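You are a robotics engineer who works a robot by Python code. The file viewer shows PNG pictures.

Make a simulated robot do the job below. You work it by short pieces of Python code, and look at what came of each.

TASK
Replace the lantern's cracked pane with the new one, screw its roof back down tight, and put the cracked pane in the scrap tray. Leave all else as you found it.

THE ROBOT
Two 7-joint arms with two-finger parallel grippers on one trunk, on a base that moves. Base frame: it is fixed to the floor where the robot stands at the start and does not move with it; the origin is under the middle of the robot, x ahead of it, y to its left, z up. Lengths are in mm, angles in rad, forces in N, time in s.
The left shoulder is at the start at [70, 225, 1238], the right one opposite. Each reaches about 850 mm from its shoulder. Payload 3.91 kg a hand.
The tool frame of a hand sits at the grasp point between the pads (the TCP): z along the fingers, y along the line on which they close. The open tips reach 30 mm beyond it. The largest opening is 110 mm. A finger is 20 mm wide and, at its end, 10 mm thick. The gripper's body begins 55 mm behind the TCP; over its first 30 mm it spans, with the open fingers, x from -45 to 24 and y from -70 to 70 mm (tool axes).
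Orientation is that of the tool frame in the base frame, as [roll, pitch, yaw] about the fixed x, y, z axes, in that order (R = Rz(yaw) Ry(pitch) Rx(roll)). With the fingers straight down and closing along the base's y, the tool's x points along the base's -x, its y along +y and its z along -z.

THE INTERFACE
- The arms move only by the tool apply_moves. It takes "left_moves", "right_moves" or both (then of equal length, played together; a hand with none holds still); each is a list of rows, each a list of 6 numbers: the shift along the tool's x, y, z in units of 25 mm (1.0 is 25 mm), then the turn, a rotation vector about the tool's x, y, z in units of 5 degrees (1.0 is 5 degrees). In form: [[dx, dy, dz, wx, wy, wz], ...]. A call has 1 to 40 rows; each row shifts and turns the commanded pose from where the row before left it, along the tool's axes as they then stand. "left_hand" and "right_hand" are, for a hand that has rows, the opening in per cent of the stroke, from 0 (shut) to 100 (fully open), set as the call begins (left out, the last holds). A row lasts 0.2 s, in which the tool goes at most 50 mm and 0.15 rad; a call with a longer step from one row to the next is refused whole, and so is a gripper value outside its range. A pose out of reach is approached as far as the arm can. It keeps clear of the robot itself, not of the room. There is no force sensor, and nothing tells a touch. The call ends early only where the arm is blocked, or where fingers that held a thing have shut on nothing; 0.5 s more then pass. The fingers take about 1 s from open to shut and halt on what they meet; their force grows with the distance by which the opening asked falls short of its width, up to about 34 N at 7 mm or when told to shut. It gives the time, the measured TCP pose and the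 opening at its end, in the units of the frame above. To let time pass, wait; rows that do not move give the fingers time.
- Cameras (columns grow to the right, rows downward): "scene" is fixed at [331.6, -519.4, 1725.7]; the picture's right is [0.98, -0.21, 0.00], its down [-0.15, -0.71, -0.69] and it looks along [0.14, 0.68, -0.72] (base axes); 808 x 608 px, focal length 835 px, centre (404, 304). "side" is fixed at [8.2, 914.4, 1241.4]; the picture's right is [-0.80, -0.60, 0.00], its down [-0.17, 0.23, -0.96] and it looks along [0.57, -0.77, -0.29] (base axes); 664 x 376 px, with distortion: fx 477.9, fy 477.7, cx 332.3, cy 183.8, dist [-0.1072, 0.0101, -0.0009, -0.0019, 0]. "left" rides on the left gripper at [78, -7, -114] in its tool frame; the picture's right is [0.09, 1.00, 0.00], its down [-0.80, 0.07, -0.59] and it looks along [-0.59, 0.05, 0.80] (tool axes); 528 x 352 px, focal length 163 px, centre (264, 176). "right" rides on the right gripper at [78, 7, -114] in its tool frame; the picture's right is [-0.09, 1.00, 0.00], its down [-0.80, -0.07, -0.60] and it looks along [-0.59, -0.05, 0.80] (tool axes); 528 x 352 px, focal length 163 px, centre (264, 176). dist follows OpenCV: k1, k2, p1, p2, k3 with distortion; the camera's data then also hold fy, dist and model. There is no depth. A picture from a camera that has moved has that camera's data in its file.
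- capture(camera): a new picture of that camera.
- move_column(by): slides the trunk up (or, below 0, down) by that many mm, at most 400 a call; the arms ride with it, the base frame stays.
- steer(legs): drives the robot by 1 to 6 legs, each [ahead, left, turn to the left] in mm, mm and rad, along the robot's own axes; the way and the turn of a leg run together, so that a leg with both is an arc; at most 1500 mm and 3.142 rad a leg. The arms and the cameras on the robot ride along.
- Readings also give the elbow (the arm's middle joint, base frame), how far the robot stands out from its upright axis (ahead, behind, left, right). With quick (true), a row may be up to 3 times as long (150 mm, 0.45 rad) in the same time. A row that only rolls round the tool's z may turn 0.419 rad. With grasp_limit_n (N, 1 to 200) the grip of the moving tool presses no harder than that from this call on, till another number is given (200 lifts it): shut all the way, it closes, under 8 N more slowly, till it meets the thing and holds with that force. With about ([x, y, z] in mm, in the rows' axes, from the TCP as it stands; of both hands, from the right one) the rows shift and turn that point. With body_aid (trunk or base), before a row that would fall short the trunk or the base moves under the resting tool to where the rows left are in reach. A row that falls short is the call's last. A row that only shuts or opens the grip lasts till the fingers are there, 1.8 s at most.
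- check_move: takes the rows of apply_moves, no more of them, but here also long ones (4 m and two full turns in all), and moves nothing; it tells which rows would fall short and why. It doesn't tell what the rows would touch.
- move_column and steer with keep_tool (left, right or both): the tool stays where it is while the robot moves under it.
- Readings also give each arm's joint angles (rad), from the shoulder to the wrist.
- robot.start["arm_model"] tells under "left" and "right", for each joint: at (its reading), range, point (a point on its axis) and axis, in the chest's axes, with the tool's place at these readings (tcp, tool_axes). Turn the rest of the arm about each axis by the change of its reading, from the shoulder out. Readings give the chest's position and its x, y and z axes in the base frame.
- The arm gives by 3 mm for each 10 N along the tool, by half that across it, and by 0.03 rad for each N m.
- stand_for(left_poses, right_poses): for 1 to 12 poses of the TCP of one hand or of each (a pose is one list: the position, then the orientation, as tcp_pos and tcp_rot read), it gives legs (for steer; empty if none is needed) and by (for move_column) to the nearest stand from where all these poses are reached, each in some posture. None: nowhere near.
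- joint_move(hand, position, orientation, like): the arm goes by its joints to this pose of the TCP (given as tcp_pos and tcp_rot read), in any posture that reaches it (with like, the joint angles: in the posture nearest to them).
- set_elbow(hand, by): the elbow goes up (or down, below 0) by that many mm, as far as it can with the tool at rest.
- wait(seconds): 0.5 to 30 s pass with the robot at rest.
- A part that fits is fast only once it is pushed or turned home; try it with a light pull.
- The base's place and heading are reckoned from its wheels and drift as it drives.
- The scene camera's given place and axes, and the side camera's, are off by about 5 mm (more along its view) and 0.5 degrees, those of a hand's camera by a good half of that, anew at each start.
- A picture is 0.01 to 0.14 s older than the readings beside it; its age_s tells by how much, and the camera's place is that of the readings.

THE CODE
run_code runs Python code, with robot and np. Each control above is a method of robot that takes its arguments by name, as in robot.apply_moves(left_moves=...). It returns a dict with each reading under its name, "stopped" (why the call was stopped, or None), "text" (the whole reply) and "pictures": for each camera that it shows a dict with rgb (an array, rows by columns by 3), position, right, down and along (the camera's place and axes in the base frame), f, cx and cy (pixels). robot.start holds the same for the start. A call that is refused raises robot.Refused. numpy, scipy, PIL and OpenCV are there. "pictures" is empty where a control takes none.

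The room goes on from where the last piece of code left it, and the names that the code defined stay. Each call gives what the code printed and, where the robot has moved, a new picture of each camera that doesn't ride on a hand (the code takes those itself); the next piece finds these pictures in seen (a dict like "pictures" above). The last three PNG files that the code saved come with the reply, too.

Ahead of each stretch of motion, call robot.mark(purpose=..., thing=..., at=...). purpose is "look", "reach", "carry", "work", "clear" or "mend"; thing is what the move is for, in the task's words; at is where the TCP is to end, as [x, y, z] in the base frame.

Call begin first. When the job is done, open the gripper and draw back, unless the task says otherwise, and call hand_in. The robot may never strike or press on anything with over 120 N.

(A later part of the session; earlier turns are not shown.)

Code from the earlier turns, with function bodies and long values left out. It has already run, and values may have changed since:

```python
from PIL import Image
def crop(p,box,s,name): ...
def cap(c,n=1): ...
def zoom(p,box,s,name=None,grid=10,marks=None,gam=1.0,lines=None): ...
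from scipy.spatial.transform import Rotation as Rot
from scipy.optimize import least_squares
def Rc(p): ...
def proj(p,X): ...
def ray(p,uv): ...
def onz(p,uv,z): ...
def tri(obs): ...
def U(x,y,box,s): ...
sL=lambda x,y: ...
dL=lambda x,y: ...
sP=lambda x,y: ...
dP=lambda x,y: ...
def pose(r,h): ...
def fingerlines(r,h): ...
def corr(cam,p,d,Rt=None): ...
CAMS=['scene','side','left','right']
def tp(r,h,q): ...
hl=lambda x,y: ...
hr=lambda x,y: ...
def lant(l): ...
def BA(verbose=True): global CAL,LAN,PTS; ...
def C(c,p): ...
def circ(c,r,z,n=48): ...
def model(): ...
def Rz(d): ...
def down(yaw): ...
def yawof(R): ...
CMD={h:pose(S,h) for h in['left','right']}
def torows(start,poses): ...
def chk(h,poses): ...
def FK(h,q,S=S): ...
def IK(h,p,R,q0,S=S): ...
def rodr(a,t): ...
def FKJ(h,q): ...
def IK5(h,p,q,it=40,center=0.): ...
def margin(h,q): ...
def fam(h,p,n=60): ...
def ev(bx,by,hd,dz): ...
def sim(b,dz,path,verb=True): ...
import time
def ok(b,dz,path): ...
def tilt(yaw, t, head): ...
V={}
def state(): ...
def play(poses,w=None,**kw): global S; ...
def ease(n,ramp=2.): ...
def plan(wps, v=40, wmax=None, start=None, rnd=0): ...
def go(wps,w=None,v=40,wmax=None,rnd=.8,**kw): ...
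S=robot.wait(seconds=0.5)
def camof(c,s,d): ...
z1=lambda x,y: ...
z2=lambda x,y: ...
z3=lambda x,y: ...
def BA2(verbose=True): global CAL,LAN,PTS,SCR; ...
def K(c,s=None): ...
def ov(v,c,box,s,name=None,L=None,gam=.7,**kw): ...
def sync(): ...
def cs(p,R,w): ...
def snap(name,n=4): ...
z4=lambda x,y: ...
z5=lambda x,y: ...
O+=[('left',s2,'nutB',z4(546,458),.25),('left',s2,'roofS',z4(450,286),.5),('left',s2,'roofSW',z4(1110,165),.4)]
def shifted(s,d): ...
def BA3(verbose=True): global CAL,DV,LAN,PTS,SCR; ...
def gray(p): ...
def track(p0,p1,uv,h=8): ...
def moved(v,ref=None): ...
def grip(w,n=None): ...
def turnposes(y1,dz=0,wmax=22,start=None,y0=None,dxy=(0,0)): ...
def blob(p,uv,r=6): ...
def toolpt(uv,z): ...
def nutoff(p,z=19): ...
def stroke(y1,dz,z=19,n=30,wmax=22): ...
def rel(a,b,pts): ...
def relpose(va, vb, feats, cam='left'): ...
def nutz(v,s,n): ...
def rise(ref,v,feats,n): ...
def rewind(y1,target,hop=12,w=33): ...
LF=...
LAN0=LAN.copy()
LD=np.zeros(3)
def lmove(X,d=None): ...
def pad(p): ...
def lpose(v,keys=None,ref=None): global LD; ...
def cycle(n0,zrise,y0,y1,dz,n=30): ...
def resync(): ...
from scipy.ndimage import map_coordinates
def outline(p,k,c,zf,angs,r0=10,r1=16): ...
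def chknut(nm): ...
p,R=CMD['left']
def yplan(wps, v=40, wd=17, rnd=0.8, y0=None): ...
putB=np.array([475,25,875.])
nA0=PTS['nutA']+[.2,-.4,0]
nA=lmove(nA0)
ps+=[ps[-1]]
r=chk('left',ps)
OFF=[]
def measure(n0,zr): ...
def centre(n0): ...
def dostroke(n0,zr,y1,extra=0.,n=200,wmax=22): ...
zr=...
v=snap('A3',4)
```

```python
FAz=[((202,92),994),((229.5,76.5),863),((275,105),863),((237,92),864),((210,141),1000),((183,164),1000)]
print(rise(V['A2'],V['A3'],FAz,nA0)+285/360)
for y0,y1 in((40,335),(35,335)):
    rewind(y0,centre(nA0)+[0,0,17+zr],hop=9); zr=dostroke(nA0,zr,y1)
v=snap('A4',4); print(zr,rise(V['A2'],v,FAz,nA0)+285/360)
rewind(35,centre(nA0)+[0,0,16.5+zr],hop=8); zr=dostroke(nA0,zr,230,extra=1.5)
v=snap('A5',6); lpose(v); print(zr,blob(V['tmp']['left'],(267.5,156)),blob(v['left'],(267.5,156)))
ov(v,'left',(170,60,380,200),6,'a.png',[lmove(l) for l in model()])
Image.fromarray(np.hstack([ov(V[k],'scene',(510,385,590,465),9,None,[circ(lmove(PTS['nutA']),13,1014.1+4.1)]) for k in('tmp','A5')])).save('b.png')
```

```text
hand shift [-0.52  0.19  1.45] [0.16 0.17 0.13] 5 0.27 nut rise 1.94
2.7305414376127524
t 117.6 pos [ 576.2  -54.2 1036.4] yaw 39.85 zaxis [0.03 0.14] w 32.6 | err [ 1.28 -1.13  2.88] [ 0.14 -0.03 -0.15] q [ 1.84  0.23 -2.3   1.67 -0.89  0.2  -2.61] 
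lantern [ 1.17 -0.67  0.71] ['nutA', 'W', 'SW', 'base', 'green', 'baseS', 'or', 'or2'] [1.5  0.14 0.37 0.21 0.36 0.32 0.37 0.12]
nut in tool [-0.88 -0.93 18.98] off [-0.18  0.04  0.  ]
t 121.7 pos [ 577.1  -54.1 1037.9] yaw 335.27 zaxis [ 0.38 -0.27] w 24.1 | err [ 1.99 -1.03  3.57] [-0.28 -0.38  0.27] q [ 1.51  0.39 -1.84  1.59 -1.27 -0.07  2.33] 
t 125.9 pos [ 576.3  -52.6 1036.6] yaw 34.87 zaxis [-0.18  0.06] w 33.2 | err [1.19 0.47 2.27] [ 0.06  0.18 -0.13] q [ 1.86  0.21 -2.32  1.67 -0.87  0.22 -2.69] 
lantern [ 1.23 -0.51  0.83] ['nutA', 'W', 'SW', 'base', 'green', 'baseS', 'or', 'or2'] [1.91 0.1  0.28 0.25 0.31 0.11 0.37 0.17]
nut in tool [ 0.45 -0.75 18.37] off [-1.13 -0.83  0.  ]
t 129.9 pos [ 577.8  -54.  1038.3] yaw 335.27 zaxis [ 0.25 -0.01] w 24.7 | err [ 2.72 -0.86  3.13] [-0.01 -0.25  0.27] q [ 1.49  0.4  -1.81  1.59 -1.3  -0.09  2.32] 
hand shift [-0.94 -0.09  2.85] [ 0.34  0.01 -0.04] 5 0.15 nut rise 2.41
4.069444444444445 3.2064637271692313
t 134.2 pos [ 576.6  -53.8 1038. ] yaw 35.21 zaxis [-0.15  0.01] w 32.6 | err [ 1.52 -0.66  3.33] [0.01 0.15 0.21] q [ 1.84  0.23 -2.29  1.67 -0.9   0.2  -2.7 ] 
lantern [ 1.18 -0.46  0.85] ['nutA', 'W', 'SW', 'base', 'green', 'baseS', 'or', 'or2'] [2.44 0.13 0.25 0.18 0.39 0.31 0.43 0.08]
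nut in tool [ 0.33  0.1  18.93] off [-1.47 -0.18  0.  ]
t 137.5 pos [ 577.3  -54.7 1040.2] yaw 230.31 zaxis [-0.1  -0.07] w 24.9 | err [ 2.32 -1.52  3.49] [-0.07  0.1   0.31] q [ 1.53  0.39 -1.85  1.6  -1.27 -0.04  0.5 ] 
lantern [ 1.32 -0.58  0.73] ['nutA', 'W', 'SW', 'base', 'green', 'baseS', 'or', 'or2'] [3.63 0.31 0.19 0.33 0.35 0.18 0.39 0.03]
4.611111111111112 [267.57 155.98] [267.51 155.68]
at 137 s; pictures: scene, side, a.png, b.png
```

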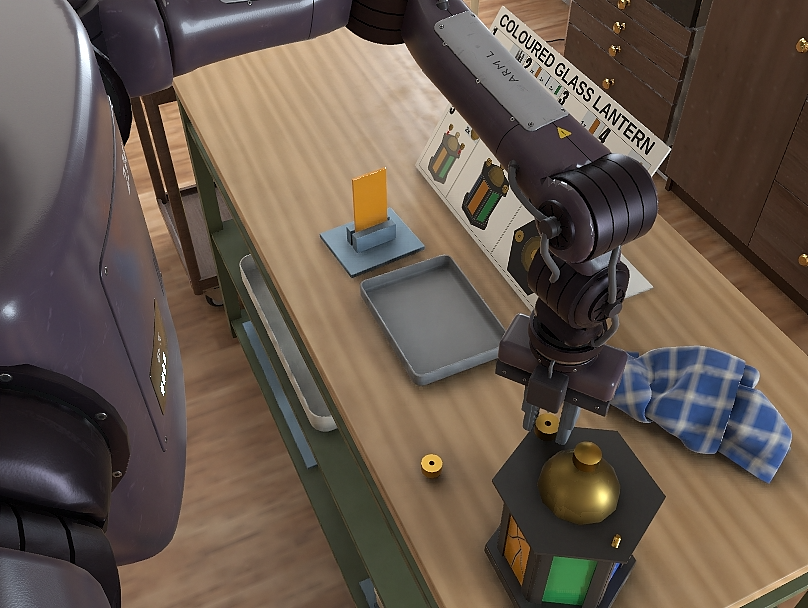

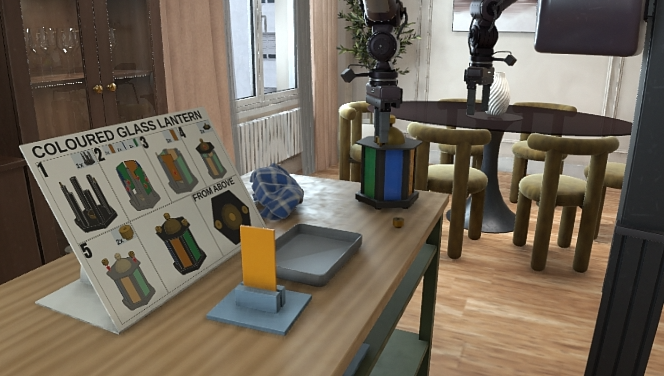

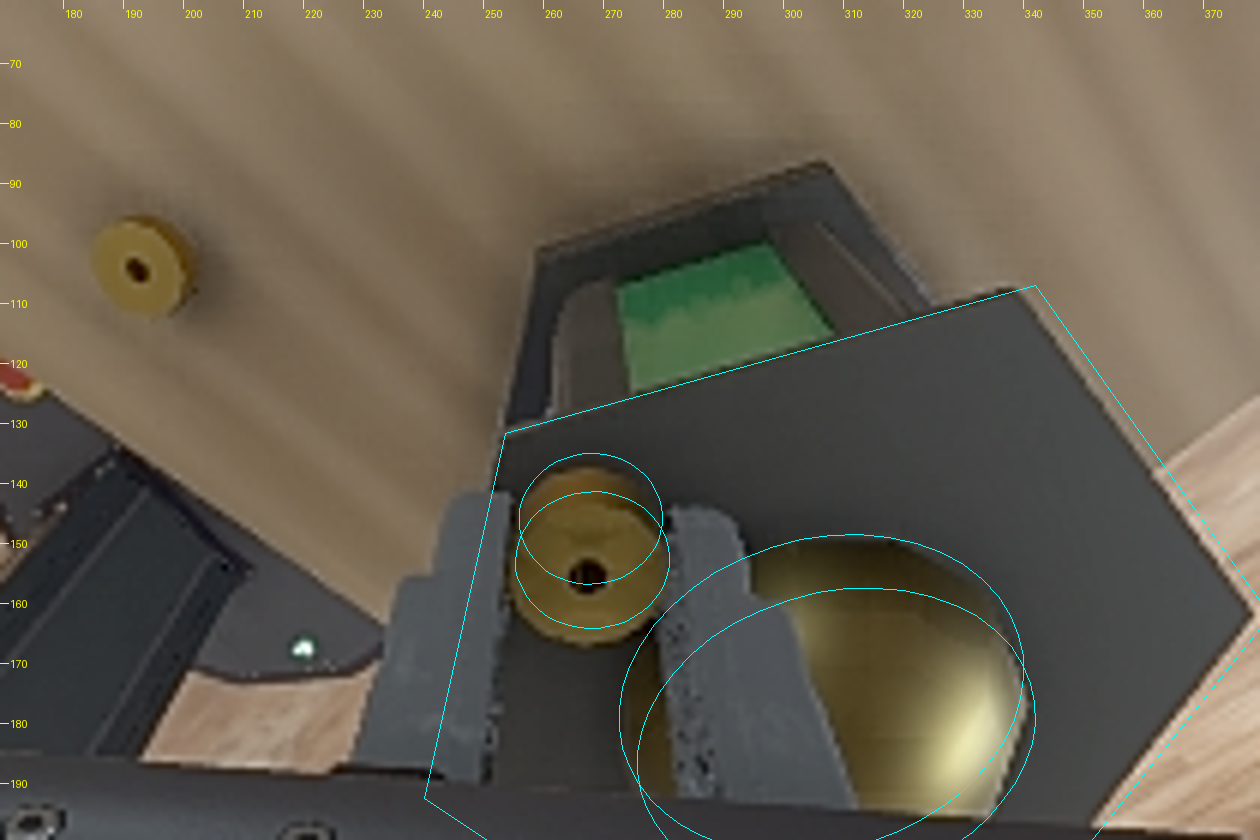

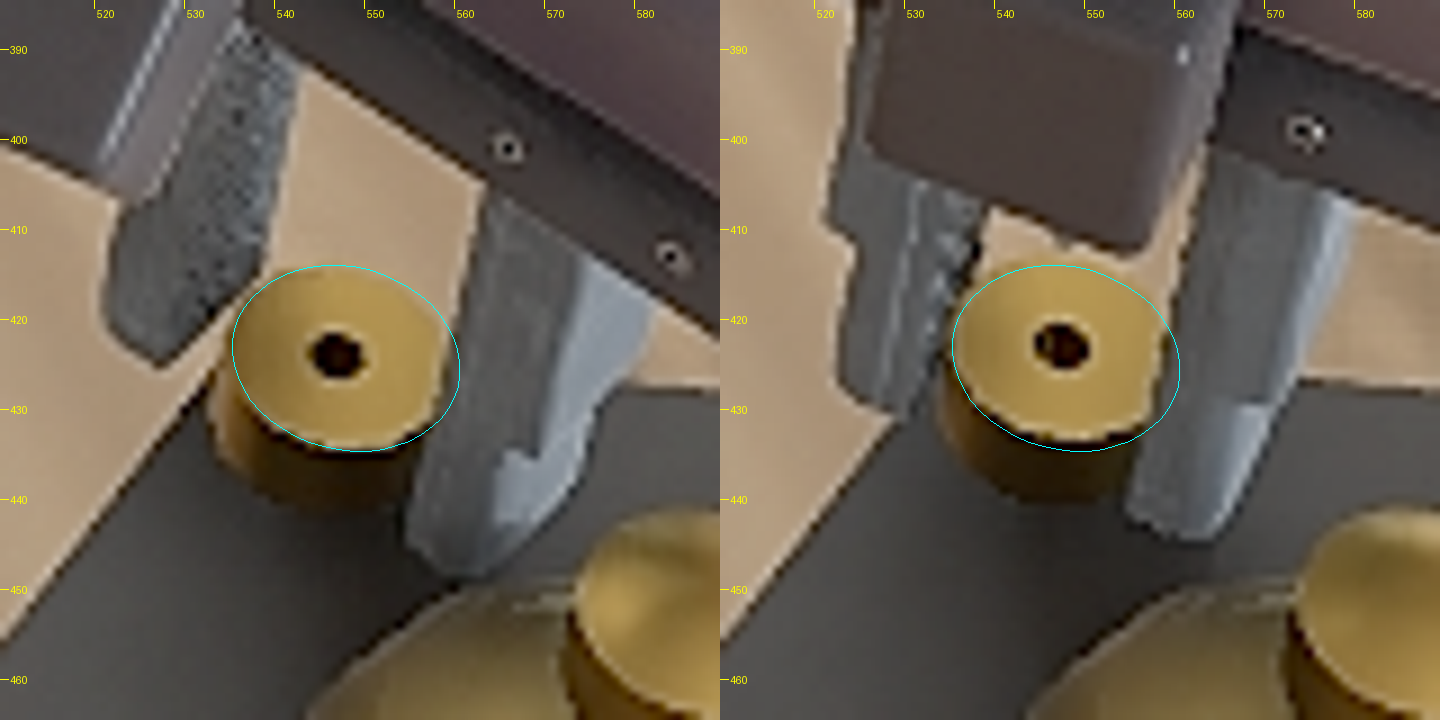

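```python
robot.mark(purpose='carry',thing="the second nut, off its stud and to the table",at=[465,92,876])
p,R=CMD['left']; z0=S['left_tcp_pos'][2]
play([(p+[0,0,5*s],down(230+65*s)) for s in np.arange(1,9)/8])
b=blob(cap('left',2),(267.5,156)); print(b,S['left_tcp_pos'][2]-z0)
if b[1]>155.2 and S['left_tcp_pos'][2]-z0>2.5:
    p,R=CMD['left']
    play([(p+[0,0,z],down(y)) for z,y in zip([.8,1.7,2.7,4,5.5,7.5],np.linspace(295,340,7)[1:])])
v=snap('A6',4); print(blob(v['left'],(267.5,156))); lpose(v,['W','SW','base','green','baseS','or','or2'])
zoom(v['side'],(360,110,410,160),14,'c.png',gam=.7)
```

```text
t 139.5 pos [ 578.3  -54.7 1045.1] yaw 295.16 zaxis [-0.14 -0.32] w 24.9 | err [ 3.32 -1.52  3.39] [-0.32  0.14  0.16] q [ 1.57  0.39 -1.88  1.61 -1.25 -0.02  1.65] 
[267.54 155.67] 4.899999999999864
t 141.0 pos [ 577.5  -53.9 1051.6] yaw 339.91 zaxis [0.18 0.15] w 24.9 | err [ 2.52 -0.72  2.39] [ 0.15 -0.18 -0.09] q [ 1.59  0.38 -1.88  1.62 -1.26 -0.    2.45] 
[267.5  155.67]
lantern [ 1.21 -0.57  0.69] ['W', 'SW', 'base', 'green', 'baseS', 'or', 'or2'] [0.23 0.27 0.3  0.37 0.26 0.34 0.07]
at 141 s; pictures: scene, side, c.png
```

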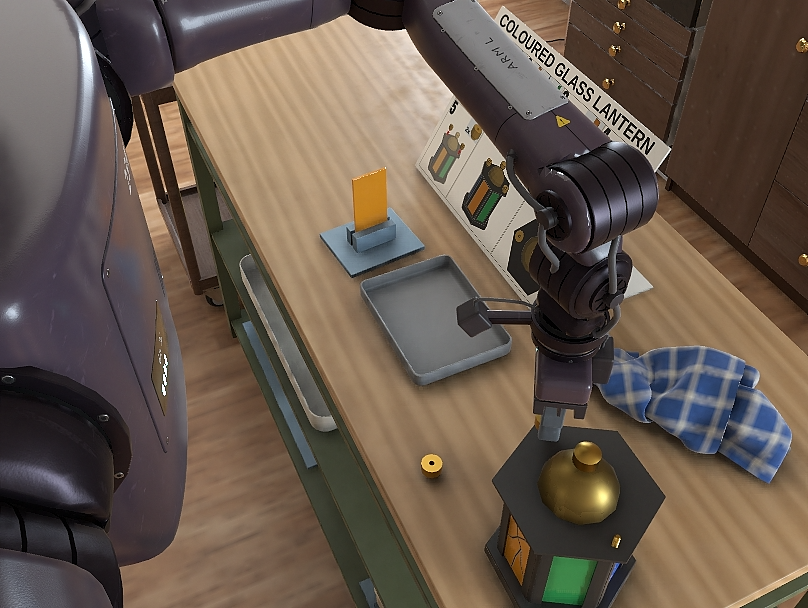

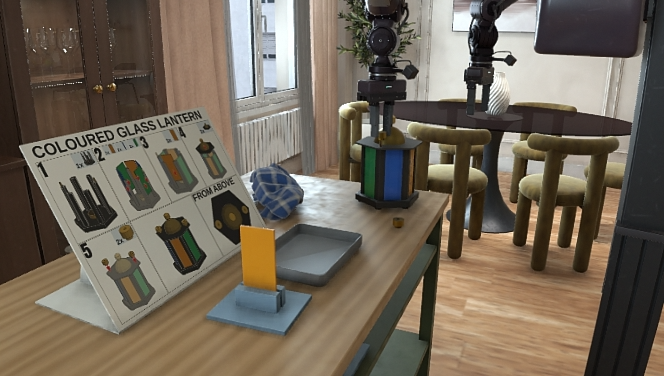

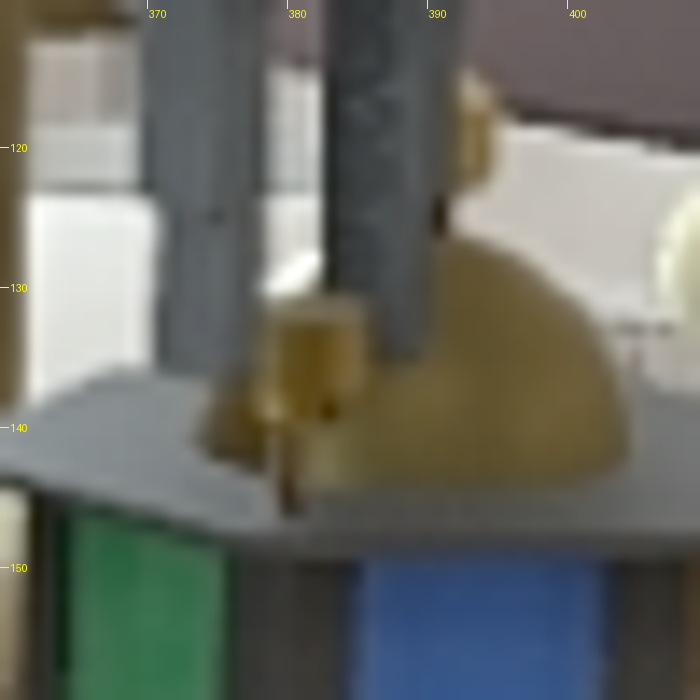

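```python
p,R=CMD['left']; putA=np.array([462,92,873.])
ps=yplan([(p+[0,0,4],345,3),(p+[0,0,22],345,15),([490,62,1060],335),([462,92,980],325),([462,92,895],325),(putA,325,7)],wd=7.5); ps+=[ps[-1]]
r=chk('left',ps)
if 'every' in r['text']:
    play(ps); v=snap('Aput',4); print(blob(v['left'],(267.5,156)))
    ov(v,'scene',(480,400,680,608),6,'a.png')
```

```text
every row is in reach
t 144.4 pos [463.6  91.4 878.1] yaw 325.13 zaxis [ 0.23 -0.27] w 24.9 | err [ 1.6 -0.6  5.1] [-0.27 -0.23  0.13] q [ 1.29  0.78 -2.17  1.76 -0.8  -0.34  1.86] 
[267.54 155.76]
at 144 s; pictures: scene, side, a.png
```

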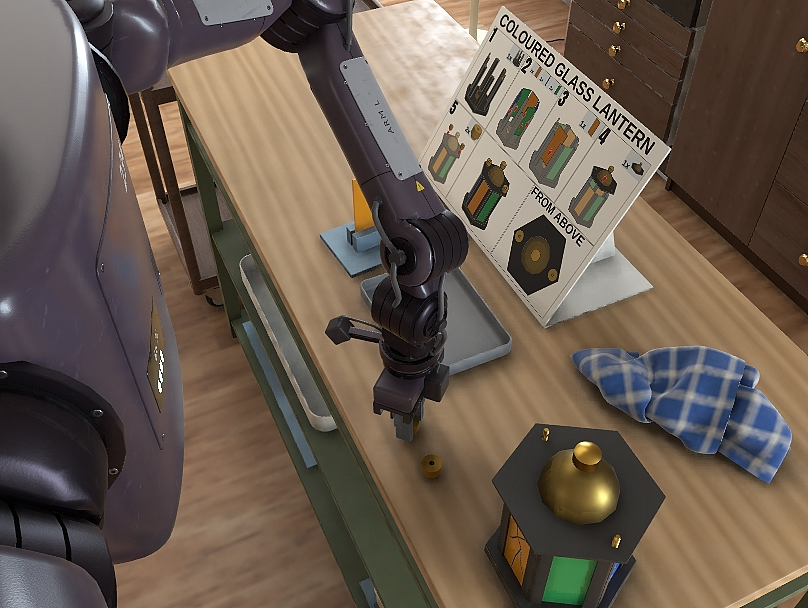

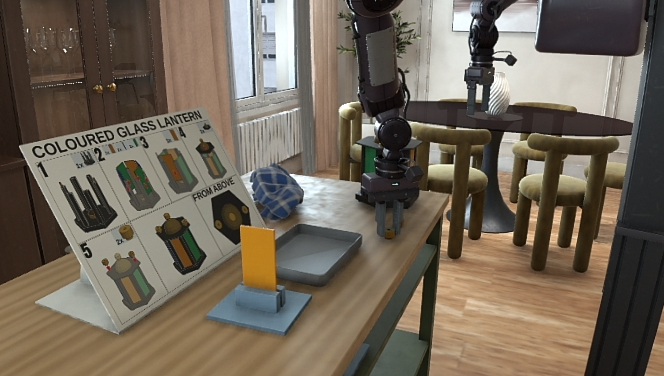

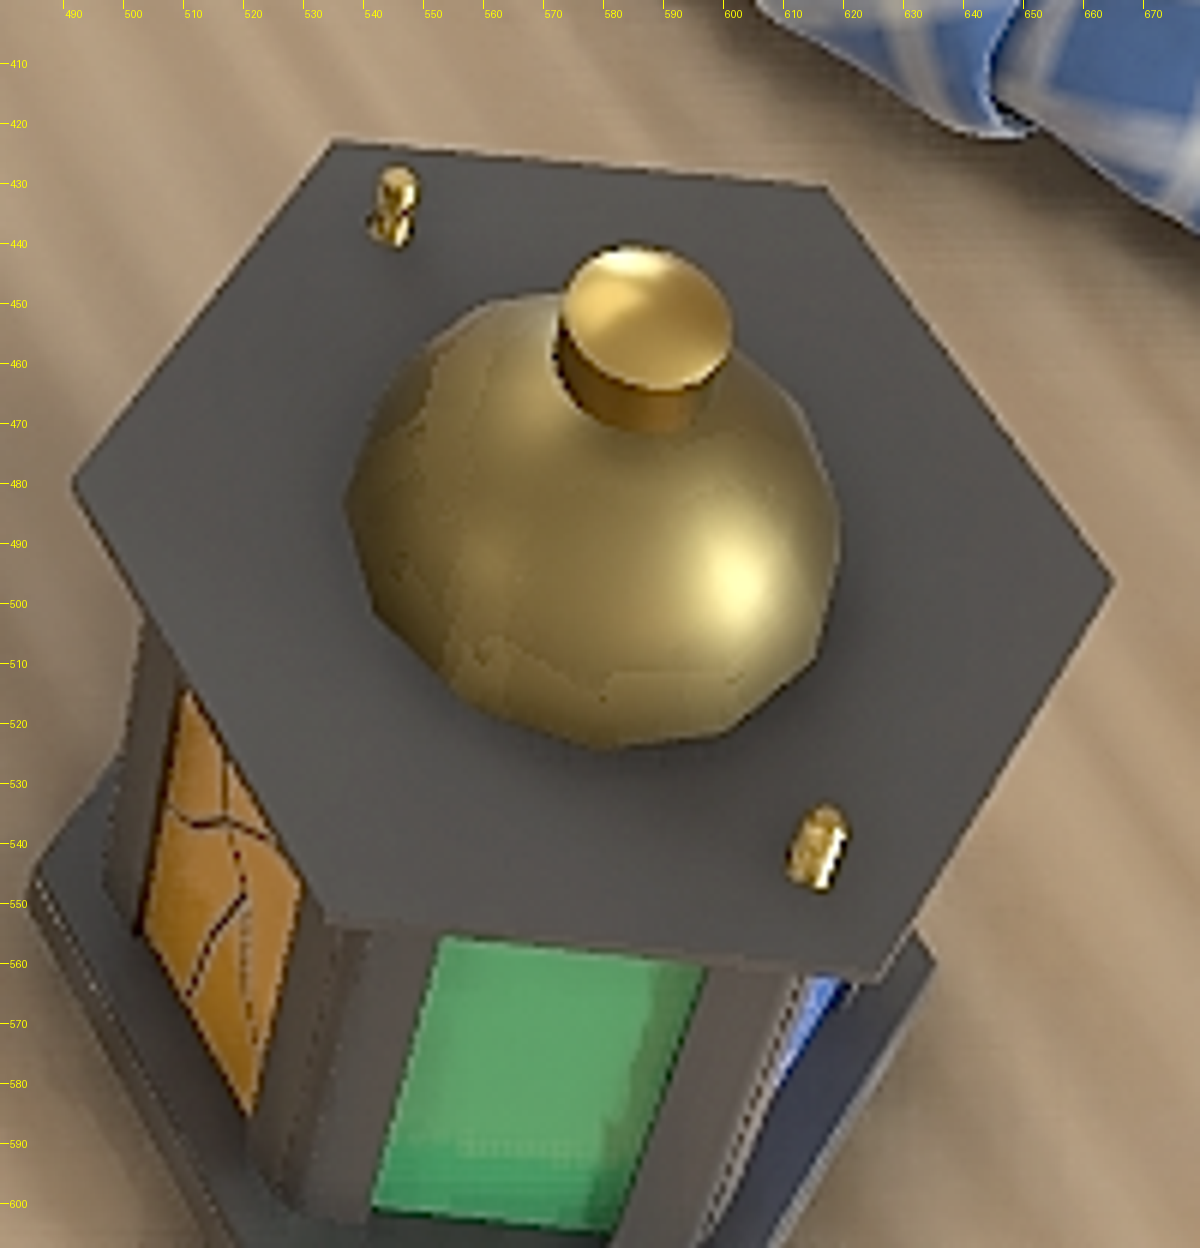

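```python
robot.mark(purpose='clear',thing="the second nut, on the table",at=[462,92,910])
grip(38)
v=snap('Aput2',2); print(nutoff(v['left']))
LK=['W','SW','base','green','baseS','or','or2']
kn=lmove(PTS['knob'])+[-.6,-.2,0]; yawL=np.degrees(LAN0[2])+LD[2]; print(kn,yawL)
robot.mark(purpose='reach',thing="the lantern's roof, by its knob",at=[kn[0],kn[1],1070])
ps=yplan([([462,92,910],322,20),([475,65,1070],270),([kn[0],kn[1],1125],200),([kn[0],kn[1],1098],180+yawL,15)],wd=12); ps+=[ps[-1]]
r=chk('left',ps)
if 'every' in r['text']:
    play(ps,quick=True); v=snap('K1',6); lpose(v,LK)
    ov(v,'left',(170,40,380,200),6,'a.png',[lmove(model()[0]),lmove(circ(LAN0,13,1056))]+fingerlines(v['S'],'left'))
    ov(v,'scene',(480,380,680,588),6,'b.png',fingerlines(v['S'],'left'))
```

```text
t 146.1 pos [465.   93.2 874.6] yaw 325.13 zaxis [ 0.14 -0.21] w 38.1 | err [3.  1.2 1.6] [-0.21 -0.14  0.13] q [ 1.28  0.77 -2.17  1.75 -0.79 -0.33  1.86] 
[-0.28 -0.56 19.  ]
[ 588.4  -117.96 1058.  ] 11.117502402329407
every row is in reach
t 150.4 pos [ 591.2 -117.1 1100.9] yaw 191.00 zaxis [-0.02 -0.21] w 38.1 | err [2.8  0.86 2.9 ] [-0.21  0.02 -0.12] q [ 1.85  0.13 -2.07  1.54 -1.11  0.28  0.02] 
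lantern [ 1.18 -0.56  0.72] ['W', 'SW', 'base', 'green', 'baseS', 'or', 'or2'] [0.23 0.32 0.29 0.41 0.25 0.35 0.07]
at 150 s; pictures: scene, side, a.png, b.png
```

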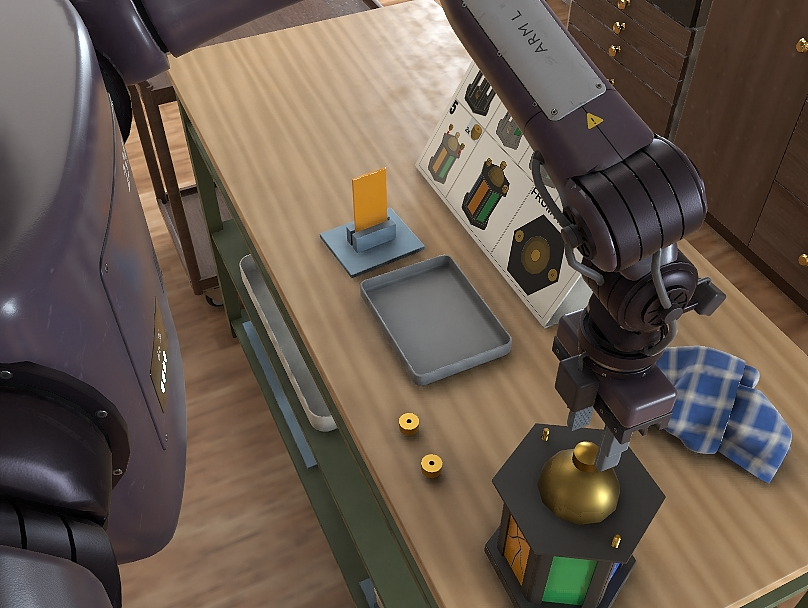

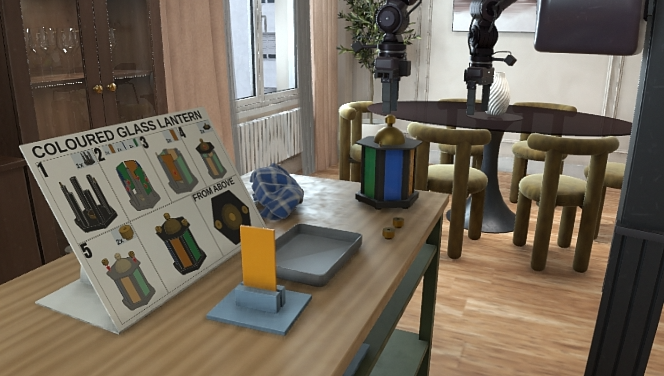

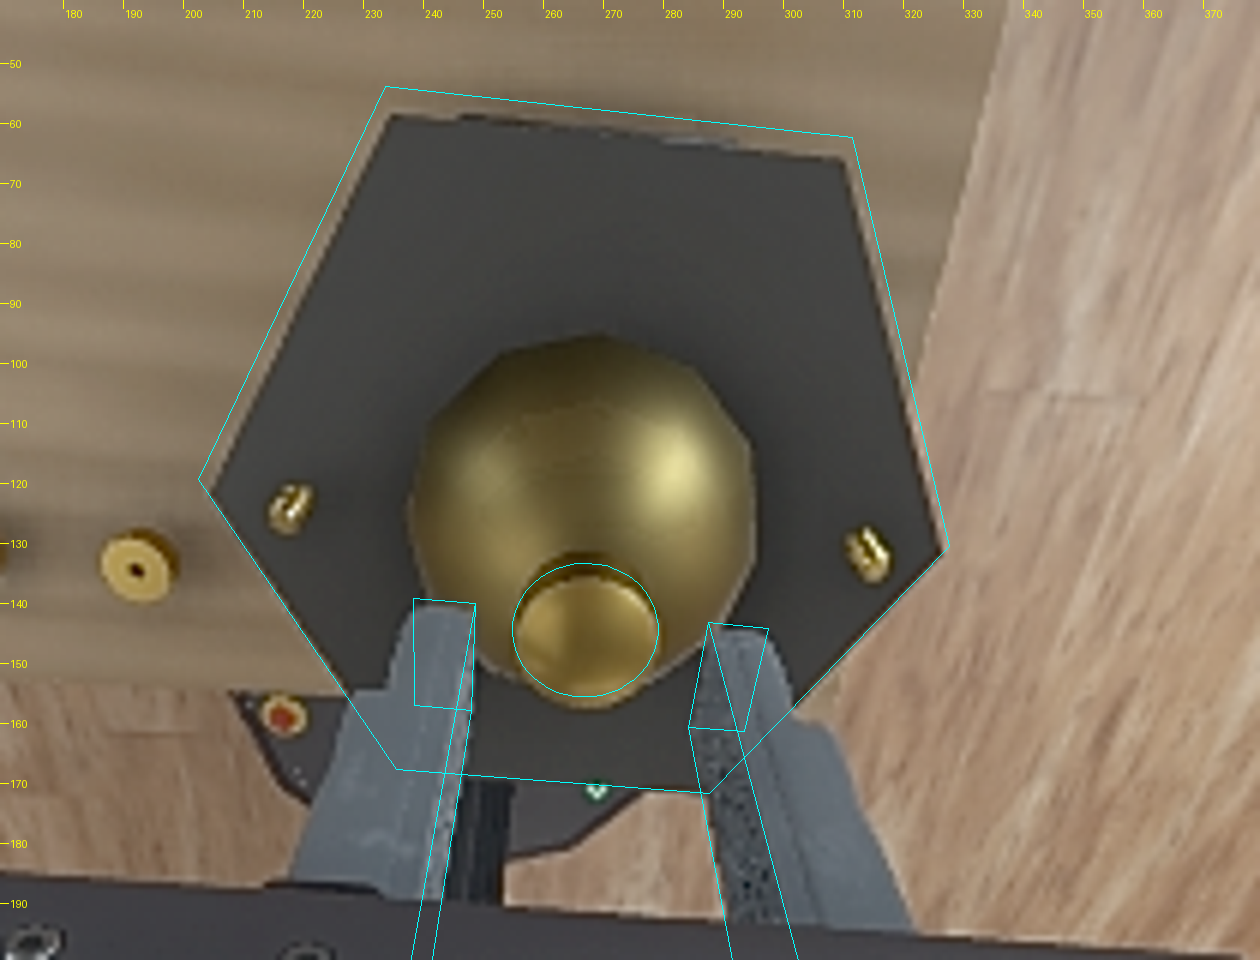

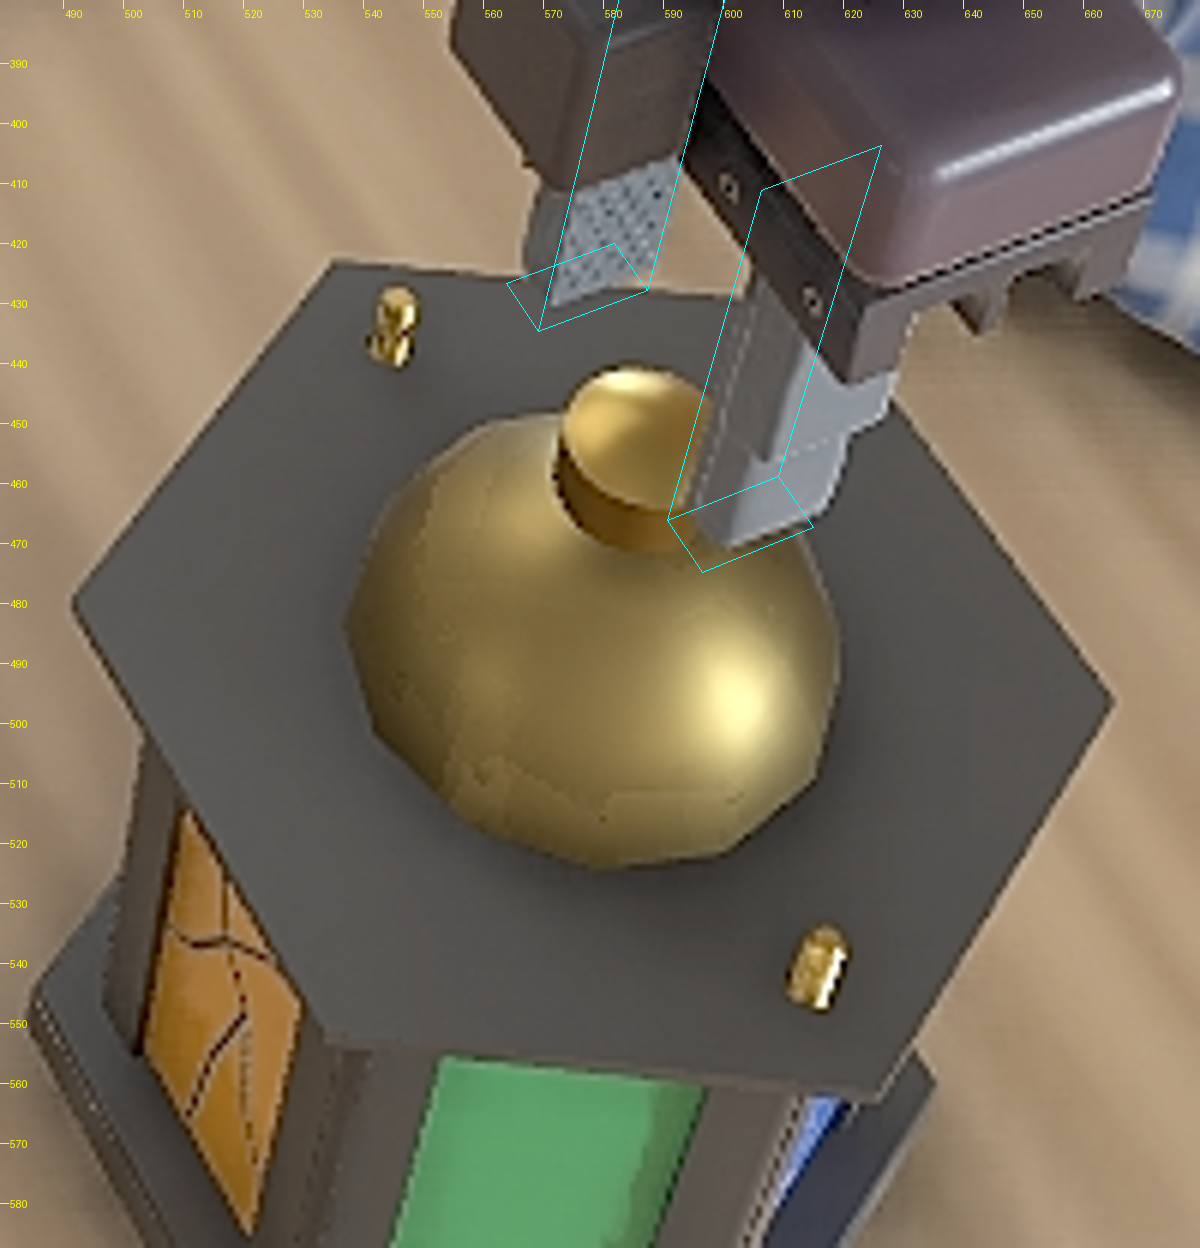

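```python
def edgepts(p,k,A,B,inside,rng_=4.5,step=2.5,test=None,margin=3,chan=None):
    a,b=proj(k,A),proj(k,B); L=np.linalg.norm(b-a); t=(b-a)/L; n=np.array([-t[1],t[0]])
    if (proj(k,inside)-a)@n>0: n=-n
    im=p['rgb'].astype(float); out=[]; r=np.arange(-rng_-2,rng_+2.01,.25)
    for s in np.arange(margin,L-margin,step):
        c=a+t*s; uv=c+r[:,None]*n
        if uv.min()<2 or uv[:,0].max()>im.shape[1]-3 or uv[:,1].max()>im.shape[0]-3: continue
        g=np.mean([[map_coordinates(im[...,ch],[uv[:,1]+o*t[1],uv[:,0]+o*t[0]],order=1) for ch in range(3)] for o in(-.8,0,.8)],0)
        y=g.mean(0) if chan is None else np.array(chan)@g
        d=np.gradient(y); i=8+d[8:-8].argmax()
        ci,co=g[:,i-8],g[:,i+8]
        if test and not test(ci,co): continue
        w=np.clip(d[i-5:i+6]-.2*d[i],0,None)
        if w.sum()>0: out.append(c+n*(w*r[i-5:i+6]).sum()/w.sum())
    return np.array(out).reshape(-1,2),n
roofwood=lambda ci,co: ci.max()<85 and abs(ci[0]-ci[2])<16 and co[0]-co[2]>22 and co[0]>co[1]>co[2] and co[2]>.45*co[0] and co.mean()>ci.mean()+25
def hexv(c,yaw,R,z): a=yaw+np.radians(90+60*np.arange(7)); return np.c_[c[0]+R*np.cos(a),c[1]+R*np.sin(a),np.full(7,z)]
def sil(k,H,i,th):
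    m=(H[i]+H[i+1])/2; o=m-H[:6].mean(0); return (-th if (k['position']-m)[:2]@o[:2]>0 else 0)
def linres(k,A,B,pts,n):
    a,b=proj(k,np.array([A,B])); t=(b-a)/np.linalg.norm(b-a); m=np.array([-t[1],t[0]]); m*=np.sign(m@n); return (pts-a)@m
import io,contextlib
names=['B1','B2','B3','B4','B5','B6','B7o','Bslip','tmp2','B12','B13','B14','A1','A2','A3','tmp','A5','A6','K1']
RISE={'B1':0,'B2':0,'B3':0,'B4':.125,'B5':.75,'B6':.75,'B7o':1.51,'A1':0,'A2':.79,'A3':2.42}
LDs={}
for nm in names:
    with contextlib.redirect_stdout(io.StringIO()): LDs[nm]=lpose(V[nm],LK).copy()
E=[]; NB={}
for nm in names:
    v=V[nm]; d=LDs[nm]; H=hexv(LAN0[:2]+d[:2],LAN0[2]+np.radians(d[2]),86.3,994.1)
    for c in('left','scene'):
        k=K(c,shifted(v['R'],np.r_[-1.4,.6,-.5,0,0,0]))
        for i in range(6):
            dz=sil(k,H,i,3); 
            if c=='left' and min(((H[i:i+2]-k['position'])@k['along']))<30: continue
            pts,n=edgepts(v[c],k,H[i]+[0,0,dz],H[i+1]+[0,0,dz],H[:6].mean(0),test=roofwood,step=4)
            if len(pts)>3: E.append((nm,c,i,dz!=0,pts,n))
    if nm in RISE:
        u=proj(K('left',v['R']),lmove(PTS['nut'+nm[0]],d)); NB[nm]=blob(v['left'],blob(v['left'],u,7),5 if nm=='B1' else 6)
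print(len(E),sum(len(e[4]) for e in E))
from scipy.sparse import lil_matrix
Ofix=[o for o in O if o[1] is None or not isinstance(o[2],str) or o[1]['name']=='stand']
keys=sorted({o[2] for o in Ofix if isinstance(o[2],str)}-set(lant(LAN0)))
alln=names+['stand']; ng=18+4+8+3+3*len(keys)
x0=np.r_[CAL['scene'],CAL['side'],CAL['left'],SCR,LAN0+[1.4,-.6,0,.5,0,0,.5,.5],3,0,0,np.ravel([PTS[k] for k in keys]),np.ravel([np.r_[np.zeros(6),LDs.get(nm,np.zeros(3))] for nm in alln])]
def res4(x,tags=None):
    cal={c:x[6*i:6*i+6] for i,c in enumerate(CAMS[:3])}; l=x[22:30]; th,bl,bs=x[30:33]; r=[]
    def add(a,nm):
        r.append(np.atleast_1d(a))
        if tags is not None: tags.extend([nm]*len(r[-1]))
    add(x[:18]/np.r_[[5,5,8,.008,.008,.008]*2,[2.5,2.5,3,.005,.005,.005]],None); add(np.array([(th-3)/1,bl/.2,bs/.2]),None)
    pts=lant(l); pts.update({k:x[33+3*i:36+3*i] for i,k in enumerate(keys)}); scr=[(x[18],y,x[21]) for y in(-x[19],-x[20],x[20],x[19])]
    ks={'scene':camof('scene',None,cal['scene']),'side':camof('side',None,cal['side'])}; ss={};kl={};Hs={}
    for j,nm in enumerate(alln):
        y=x[ng+9*j:ng+9*j+9]; ss[nm]=shifted(V[nm]['R'],y[:6]); kl[nm]=camof('left',ss[nm],cal['left'])
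        add(y[:6]/[.6,.6,.6,.002,.002,.002],nm); add(y[6:]/(.03 if nm in('B1','B2','B3','B4','B5','B6','stand') else 10),nm)
        yw=l[2]+np.radians(y[8]); Hs[nm]=hexv(l[:2]+y[6:8],yw,l[4],l[3])
        if nm in RISE: add((proj(kl[nm],hexv(l[:2]+y[6:8],yw,l[5],l[6]+RISE[nm])[0 if nm[0]=='A' else 3])-NB[nm])/.25,nm)
    for nm,c,i,b,p,n in E:
        dz=np.array([0,0,-th*b]); add((linres(kl[nm] if c=='left' else ks[c],Hs[nm][i]+dz,Hs[nm][i+1]+dz,p,n)-(bl if c=='left' else bs))/(.3 if c=='left' else .5),nm)
    for c,s,k,uv,sg in Ofix:
        nm=s['name'] if s else None
        X=pts[k] if isinstance(k,str) else tp(ss[nm],'left',k[1] if k[0]=='t' else scr[k[1]])
        add((proj(kl[nm] if c=='left' else ks[c],X)-uv)/sg,nm)
    return np.concatenate(r)
tags=[]; r0=res4(x0,tags); tags=np.array([alln.index(t) if t else -1 for t in tags])
def GN(x,it):
    for _ in range(it):
        r=res4(x); J=np.zeros((len(r),len(x))); h=1e-5
        for i in range(ng): y=x.copy(); y[i]+=h; J[:,i]=(res4(y)-r)/h
        for i in range(9):
            y=x.copy(); y[ng+i::9]+=h; d=(res4(y)-r)/h; m=np.where(tags>=0)[0]; J[m,ng+9*tags[m]+i]=d[m]
        w=1/np.sqrt(1+(r/2)**2); A=(J*w[:,None]); Cv=np.linalg.inv(A.T@A); x=x-Cv@(A.T@(r*w)); print(np.median(np.abs(r)),end=' ')
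    return x,np.sqrt(np.diag(Cv))
t=time.time(); x4,sd=GN(x0,7); print(time.time()-t)
for i,c in enumerate(CAMS[:3]): print(c,x4[6*i:6*i+3],np.degrees(x4[6*i+3:6*i+6]),sd[6*i:6*i+3],np.degrees(sd[6*i+3:6*i+6]))
print(x4[18:22],x4[22:33],np.degrees(x4[24]),sd[22:33])
for j,nm in enumerate(alln): y=x4[ng+9*j:ng+9*j+9]; print(nm,y[:3],np.degrees(y[3:6]),y[6:])
```

```text
145 1849
2.3250053643437445 0.17791808460689057 0.13447636400618457 0.13255392069410943 0.13255540451240502 0.13264359550774213 0.1323431567119877 4.749727964401245
scene [-0.08  0.65  2.17] [-0.2   0.17 -0.13] [1.22 1.13 1.87] [0.06 0.08 0.08]
side [ 5.79 -0.29  1.75] [ 0.3  -0.04  0.2 ] [3.42 3.4  4.81] [0.17 0.18 0.21]
left [ 0.28 -2.97 -3.87] [0.13 0.32 0.12] [0.29 0.16 0.54] [0.06 0.07 0.07]
[ 22.93  45.84  25.19 -64.38] [ 588.82 -118.47    0.18  996.17   85.7    65.74 1015.31 1058.59    4.12   -0.02   -0.06] 10.481916200180331 [0.18 0.17 0.   0.49 0.21 0.16 0.51 0.78 0.33 0.11 0.12]
B1 [ 0.52 -0.23 -0.06] [-0.02  0.16 -0.  ] [-0.  0.  0.]
B2 [-0.73  0.21  0.02] [0.02 0.04 0.01] [ 0. -0.  0.]
B3 [ 0.37 -1.29  0.3 ] [0.02 0.02 0.05] [ 0.    0.01 -0.  ]
B4 [-0.04 -0.32  0.06] [-0.02  0.02  0.02] [-0.    0.   -0.01]
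B5 [-0.12  0.26 -0.06] [-0.01 -0.01 -0.03] [ 0. -0.  0.]
B6 [-0.71 -0.22 -0.05] [-0.03 -0.    0.03] [ 0. -0. -0.]
B7o [-0.23 -0.14  1.23] [ 0.   -0.02  0.01] [-0.01 -0.05 -0.02]
Bslip [ 0.09  0.37 -0.59] [-0.02 -0.03 -0.04] [ 0.8  -0.39  0.82]
tmp2 [-0.42  0.92 -1.39] [-0.02 -0.01  0.01] [ 0.86 -0.46  0.82]
B12 [ 0.25 -0.06 -0.04] [-0.01  0.01 -0.03] [ 1.04 -0.53  1.14]
B13 [-0.66  0.44  0.17] [0.01 0.02 0.01] [ 1.   -0.57  1.  ]
B14 [-0.26 -0.11  0.43] [ 0.   -0.03  0.02] [ 0.99 -0.58  0.9 ]
A1 [0.56 0.61 0.24] [ 0.01 -0.04 -0.  ] [ 1.01 -0.56  1.02]
A2 [ 0.44 -0.35 -0.19] [ 0.   -0.03 -0.02] [ 1.01 -0.54  1.03]
A3 [ 0.53  0.42 -0.22] [ 0.05  0.01 -0.01] [ 1.05 -0.36  0.98]
tmp [ 0.53 -0.15  0.22] [-0.02 -0.07 -0.04] [ 1.08 -0.2   1.14]
A5 [-0.95  0.13 -0.34] [ 0.03  0.03 -0.05] [ 1.11 -0.18  1.07]
A6 [-0.4   0.11 -0.01] [-0.06  0.02 -0.01] [ 1.05 -0.15  0.96]
K1 [ 0.38 -0.24  0.18] [-0.02 -0.04  0.05] [ 1.04 -0.14  0.89]
stand [ 0.45 -0.56 -0.09] [ 0.05 -0.01  0.03] [0. 0. 0.]
at 150 s; pictures: none, as the robot has not moved
```

```python
CAL={c:x4[6*i:6*i+6] for i,c in enumerate(CAMS[:3])}; SCR=x4[18:22]; LAN=x4[22:30].copy(); LAN0=LAN.copy()
PTS=lant(LAN); PTS.update({k:x4[33+3*i:36+3*i] for i,k in enumerate(keys)}); print({k:PTS[k] for k in keys})
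LF={k:(u,z+1.5) for k,(u,z) in LF.items()}
LD=np.array([1.04,-.14,.92]); BI=np.array([2.3,-.4,2.4]); CMD['left']=(CMD['left'][0]+BI,CMD['left'][1]); putA=putA+BI; putB=putB+BI; BIAS=np.zeros(3)
kn=lmove(PTS['knob']); yawL=np.degrees(LAN0[2])+LD[2]
go([([kn[0]-.5,kn[1]-.5,1071],180+yawL)],v=12)
def rooffit(v,cams=('left',),c0=None,z0=None,yaw0=None,free=(0,1,2,5),test=roofwood,s=None,rng_=4.5):
    # pose of the roof's top face: x,y,z, tilt x, tilt y, yaw(deg)
    x=np.r_[(c0 if c0 is not None else lmove(PTS['knob']))[:2],z0 or LAN0[3],0,0,yaw0 if yaw0 is not None else np.degrees(LAN0[2])+LD[2]]; free=list(free)
    def HH(x,dz=0): return (hexv([0,0],np.radians(x[5]),85.7,dz))@Rot.from_rotvec(np.radians([x[3],x[4],0])).as_matrix().T+x[:3]
    for it in range(2):
        Es=[]
        for c in cams:
            k=K(c,s or v['R']); H=HH(x)
            for i in range(6):
                dz=sil(k,H,i,4.1); G=HH(x,dz); pts,n=edgepts(v[c],k,G[i],G[i+1],x[:3],test=test,step=3,rng_=rng_ if it==0 else 2)
                if len(pts)>3: Es.append((k,i,dz,pts,n))
        def f(y):
            z=x.copy(); z[free]=y; return np.concatenate([linres(k,*HH(z,dz)[i:i+2],pts,n) for k,i,dz,pts,n in Es])
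        so=least_squares(f,x[free],loss='cauchy',f_scale=1. if it==0 else .3); x[free]=so.x
    print('roof',cams,x,'edges',[(e[1],len(e[3])) for e in Es],'res %.2f'%np.median(np.abs(so.fun))); return x
v=snap('K2',4); x=rooffit(v); p,R=pose(S,'left'); o=x[:2]-p[:2]; print(o); rooffit(v,('scene',),free=(0,1,5))
if np.hypot(*o)>.8: play([(CMD['left'][0]+np.r_[o,0],CMD['left'][1])]*2)
grip(0,200)
v=snap('K3',6); rooffit(v); rooffit(v,('scene',),free=(0,1,5))
robot.mark(purpose='carry',thing="the lantern's roof, to the table",at=[630,58,917])
p,R=CMD['left']; play([(p+[0,0,z],R) for z in(1,3,5.5,8,8)])
v=snap('K4',6); rooffit(v,z0=1004); lpose(v,['base','green','baseS','or','or2'])
ov(v,'left',(170,30,380,200),6,'a.png'); ov(v,'scene',(480,400,680,608),6,'b.png')
```

```text
{'baseA': array([401.74, 485.58, 845.86]), 'baseB': array([436.71, 381.6 , 846.72]), 'baseC': array([523.81, 525.93, 847.35]), 'blk': array([441.8 , 457.7 , 878.25]), 'blk2': array([452.96, 427.76, 877.33]), 'paneTL': array([453.76, 444.69, 976.87]), 'paneTR': array([506.55, 463.08, 976.98])}
t 151.7 pos [ 588.6 -120.3 1070.9] yaw 191.12 zaxis [-0.04 -0.1 ] w 38.1 | err [-0.76 -1.19 -0.1 ] [-0.1   0.04 -0.29] q [ 1.78  0.11 -2.1   1.52 -1.07  0.24  0.02] 
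roof ('left',) [ 589.77 -119.51  995.84    0.      0.     11.52] edges [(0, 10), (1, 7), (2, 10), (3, 24), (4, 24), (5, 25)] res 0.07
[1.17 0.79]
roof ('scene',) [ 589.82 -118.66  996.17    0.      0.     11.46] edges [(0, 22), (1, 8), (3, 21), (4, 16), (5, 6)] res 0.05
t 152.4 pos [ 590.6 -118.4 1072.6] yaw 191.57 zaxis [-0.12 -0.  ] w 38.1 | err [ 0.08 -0.09  1.6 ] [0.   0.12 0.17] q [ 1.78  0.11 -2.1   1.51 -1.08  0.24  0.02] 
t 153.1 pos [ 589.8 -119.  1071.8] yaw 191.57 zaxis [-0.13  0.07] w 25.3 | err [-0.72 -0.69  0.8 ] [0.07 0.13 0.17] q [ 1.78  0.11 -2.1   1.51 -1.08  0.24  0.02] 
roof ('left',) [ 588.55 -119.29  996.93    0.      0.     11.52] edges [(0, 9), (1, 7), (2, 14), (3, 24), (4, 13), (5, 25)] res 0.07
roof ('scene',) [ 589.36 -118.69  996.17    0.      0.     11.47] edges [(0, 22), (1, 8), (3, 21), (4, 16), (5, 7)] res 0.07
t 154.3 pos [ 590.5 -117.6 1079.4] yaw 191.57 zaxis [-0.13  0.07] w 25.3 | err [-0.02  0.71  0.4 ] [0.07 0.13 0.17] q [ 1.8   0.12 -2.09  1.52 -1.09  0.25  0.02] 
roof ('left',) [ 589.26 -117.89 1004.53    0.      0.     11.51] edges [(0, 8), (1, 8), (2, 14), (3, 24), (4, 12), (5, 25)] res 0.06
lantern [ 1.17 -0.29  1.06] ['base', 'green', 'baseS', 'or', 'or2'] [0.21 0.13 0.05 0.33 0.05]
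at 154 s; pictures: scene, side, a.png, b.png
```

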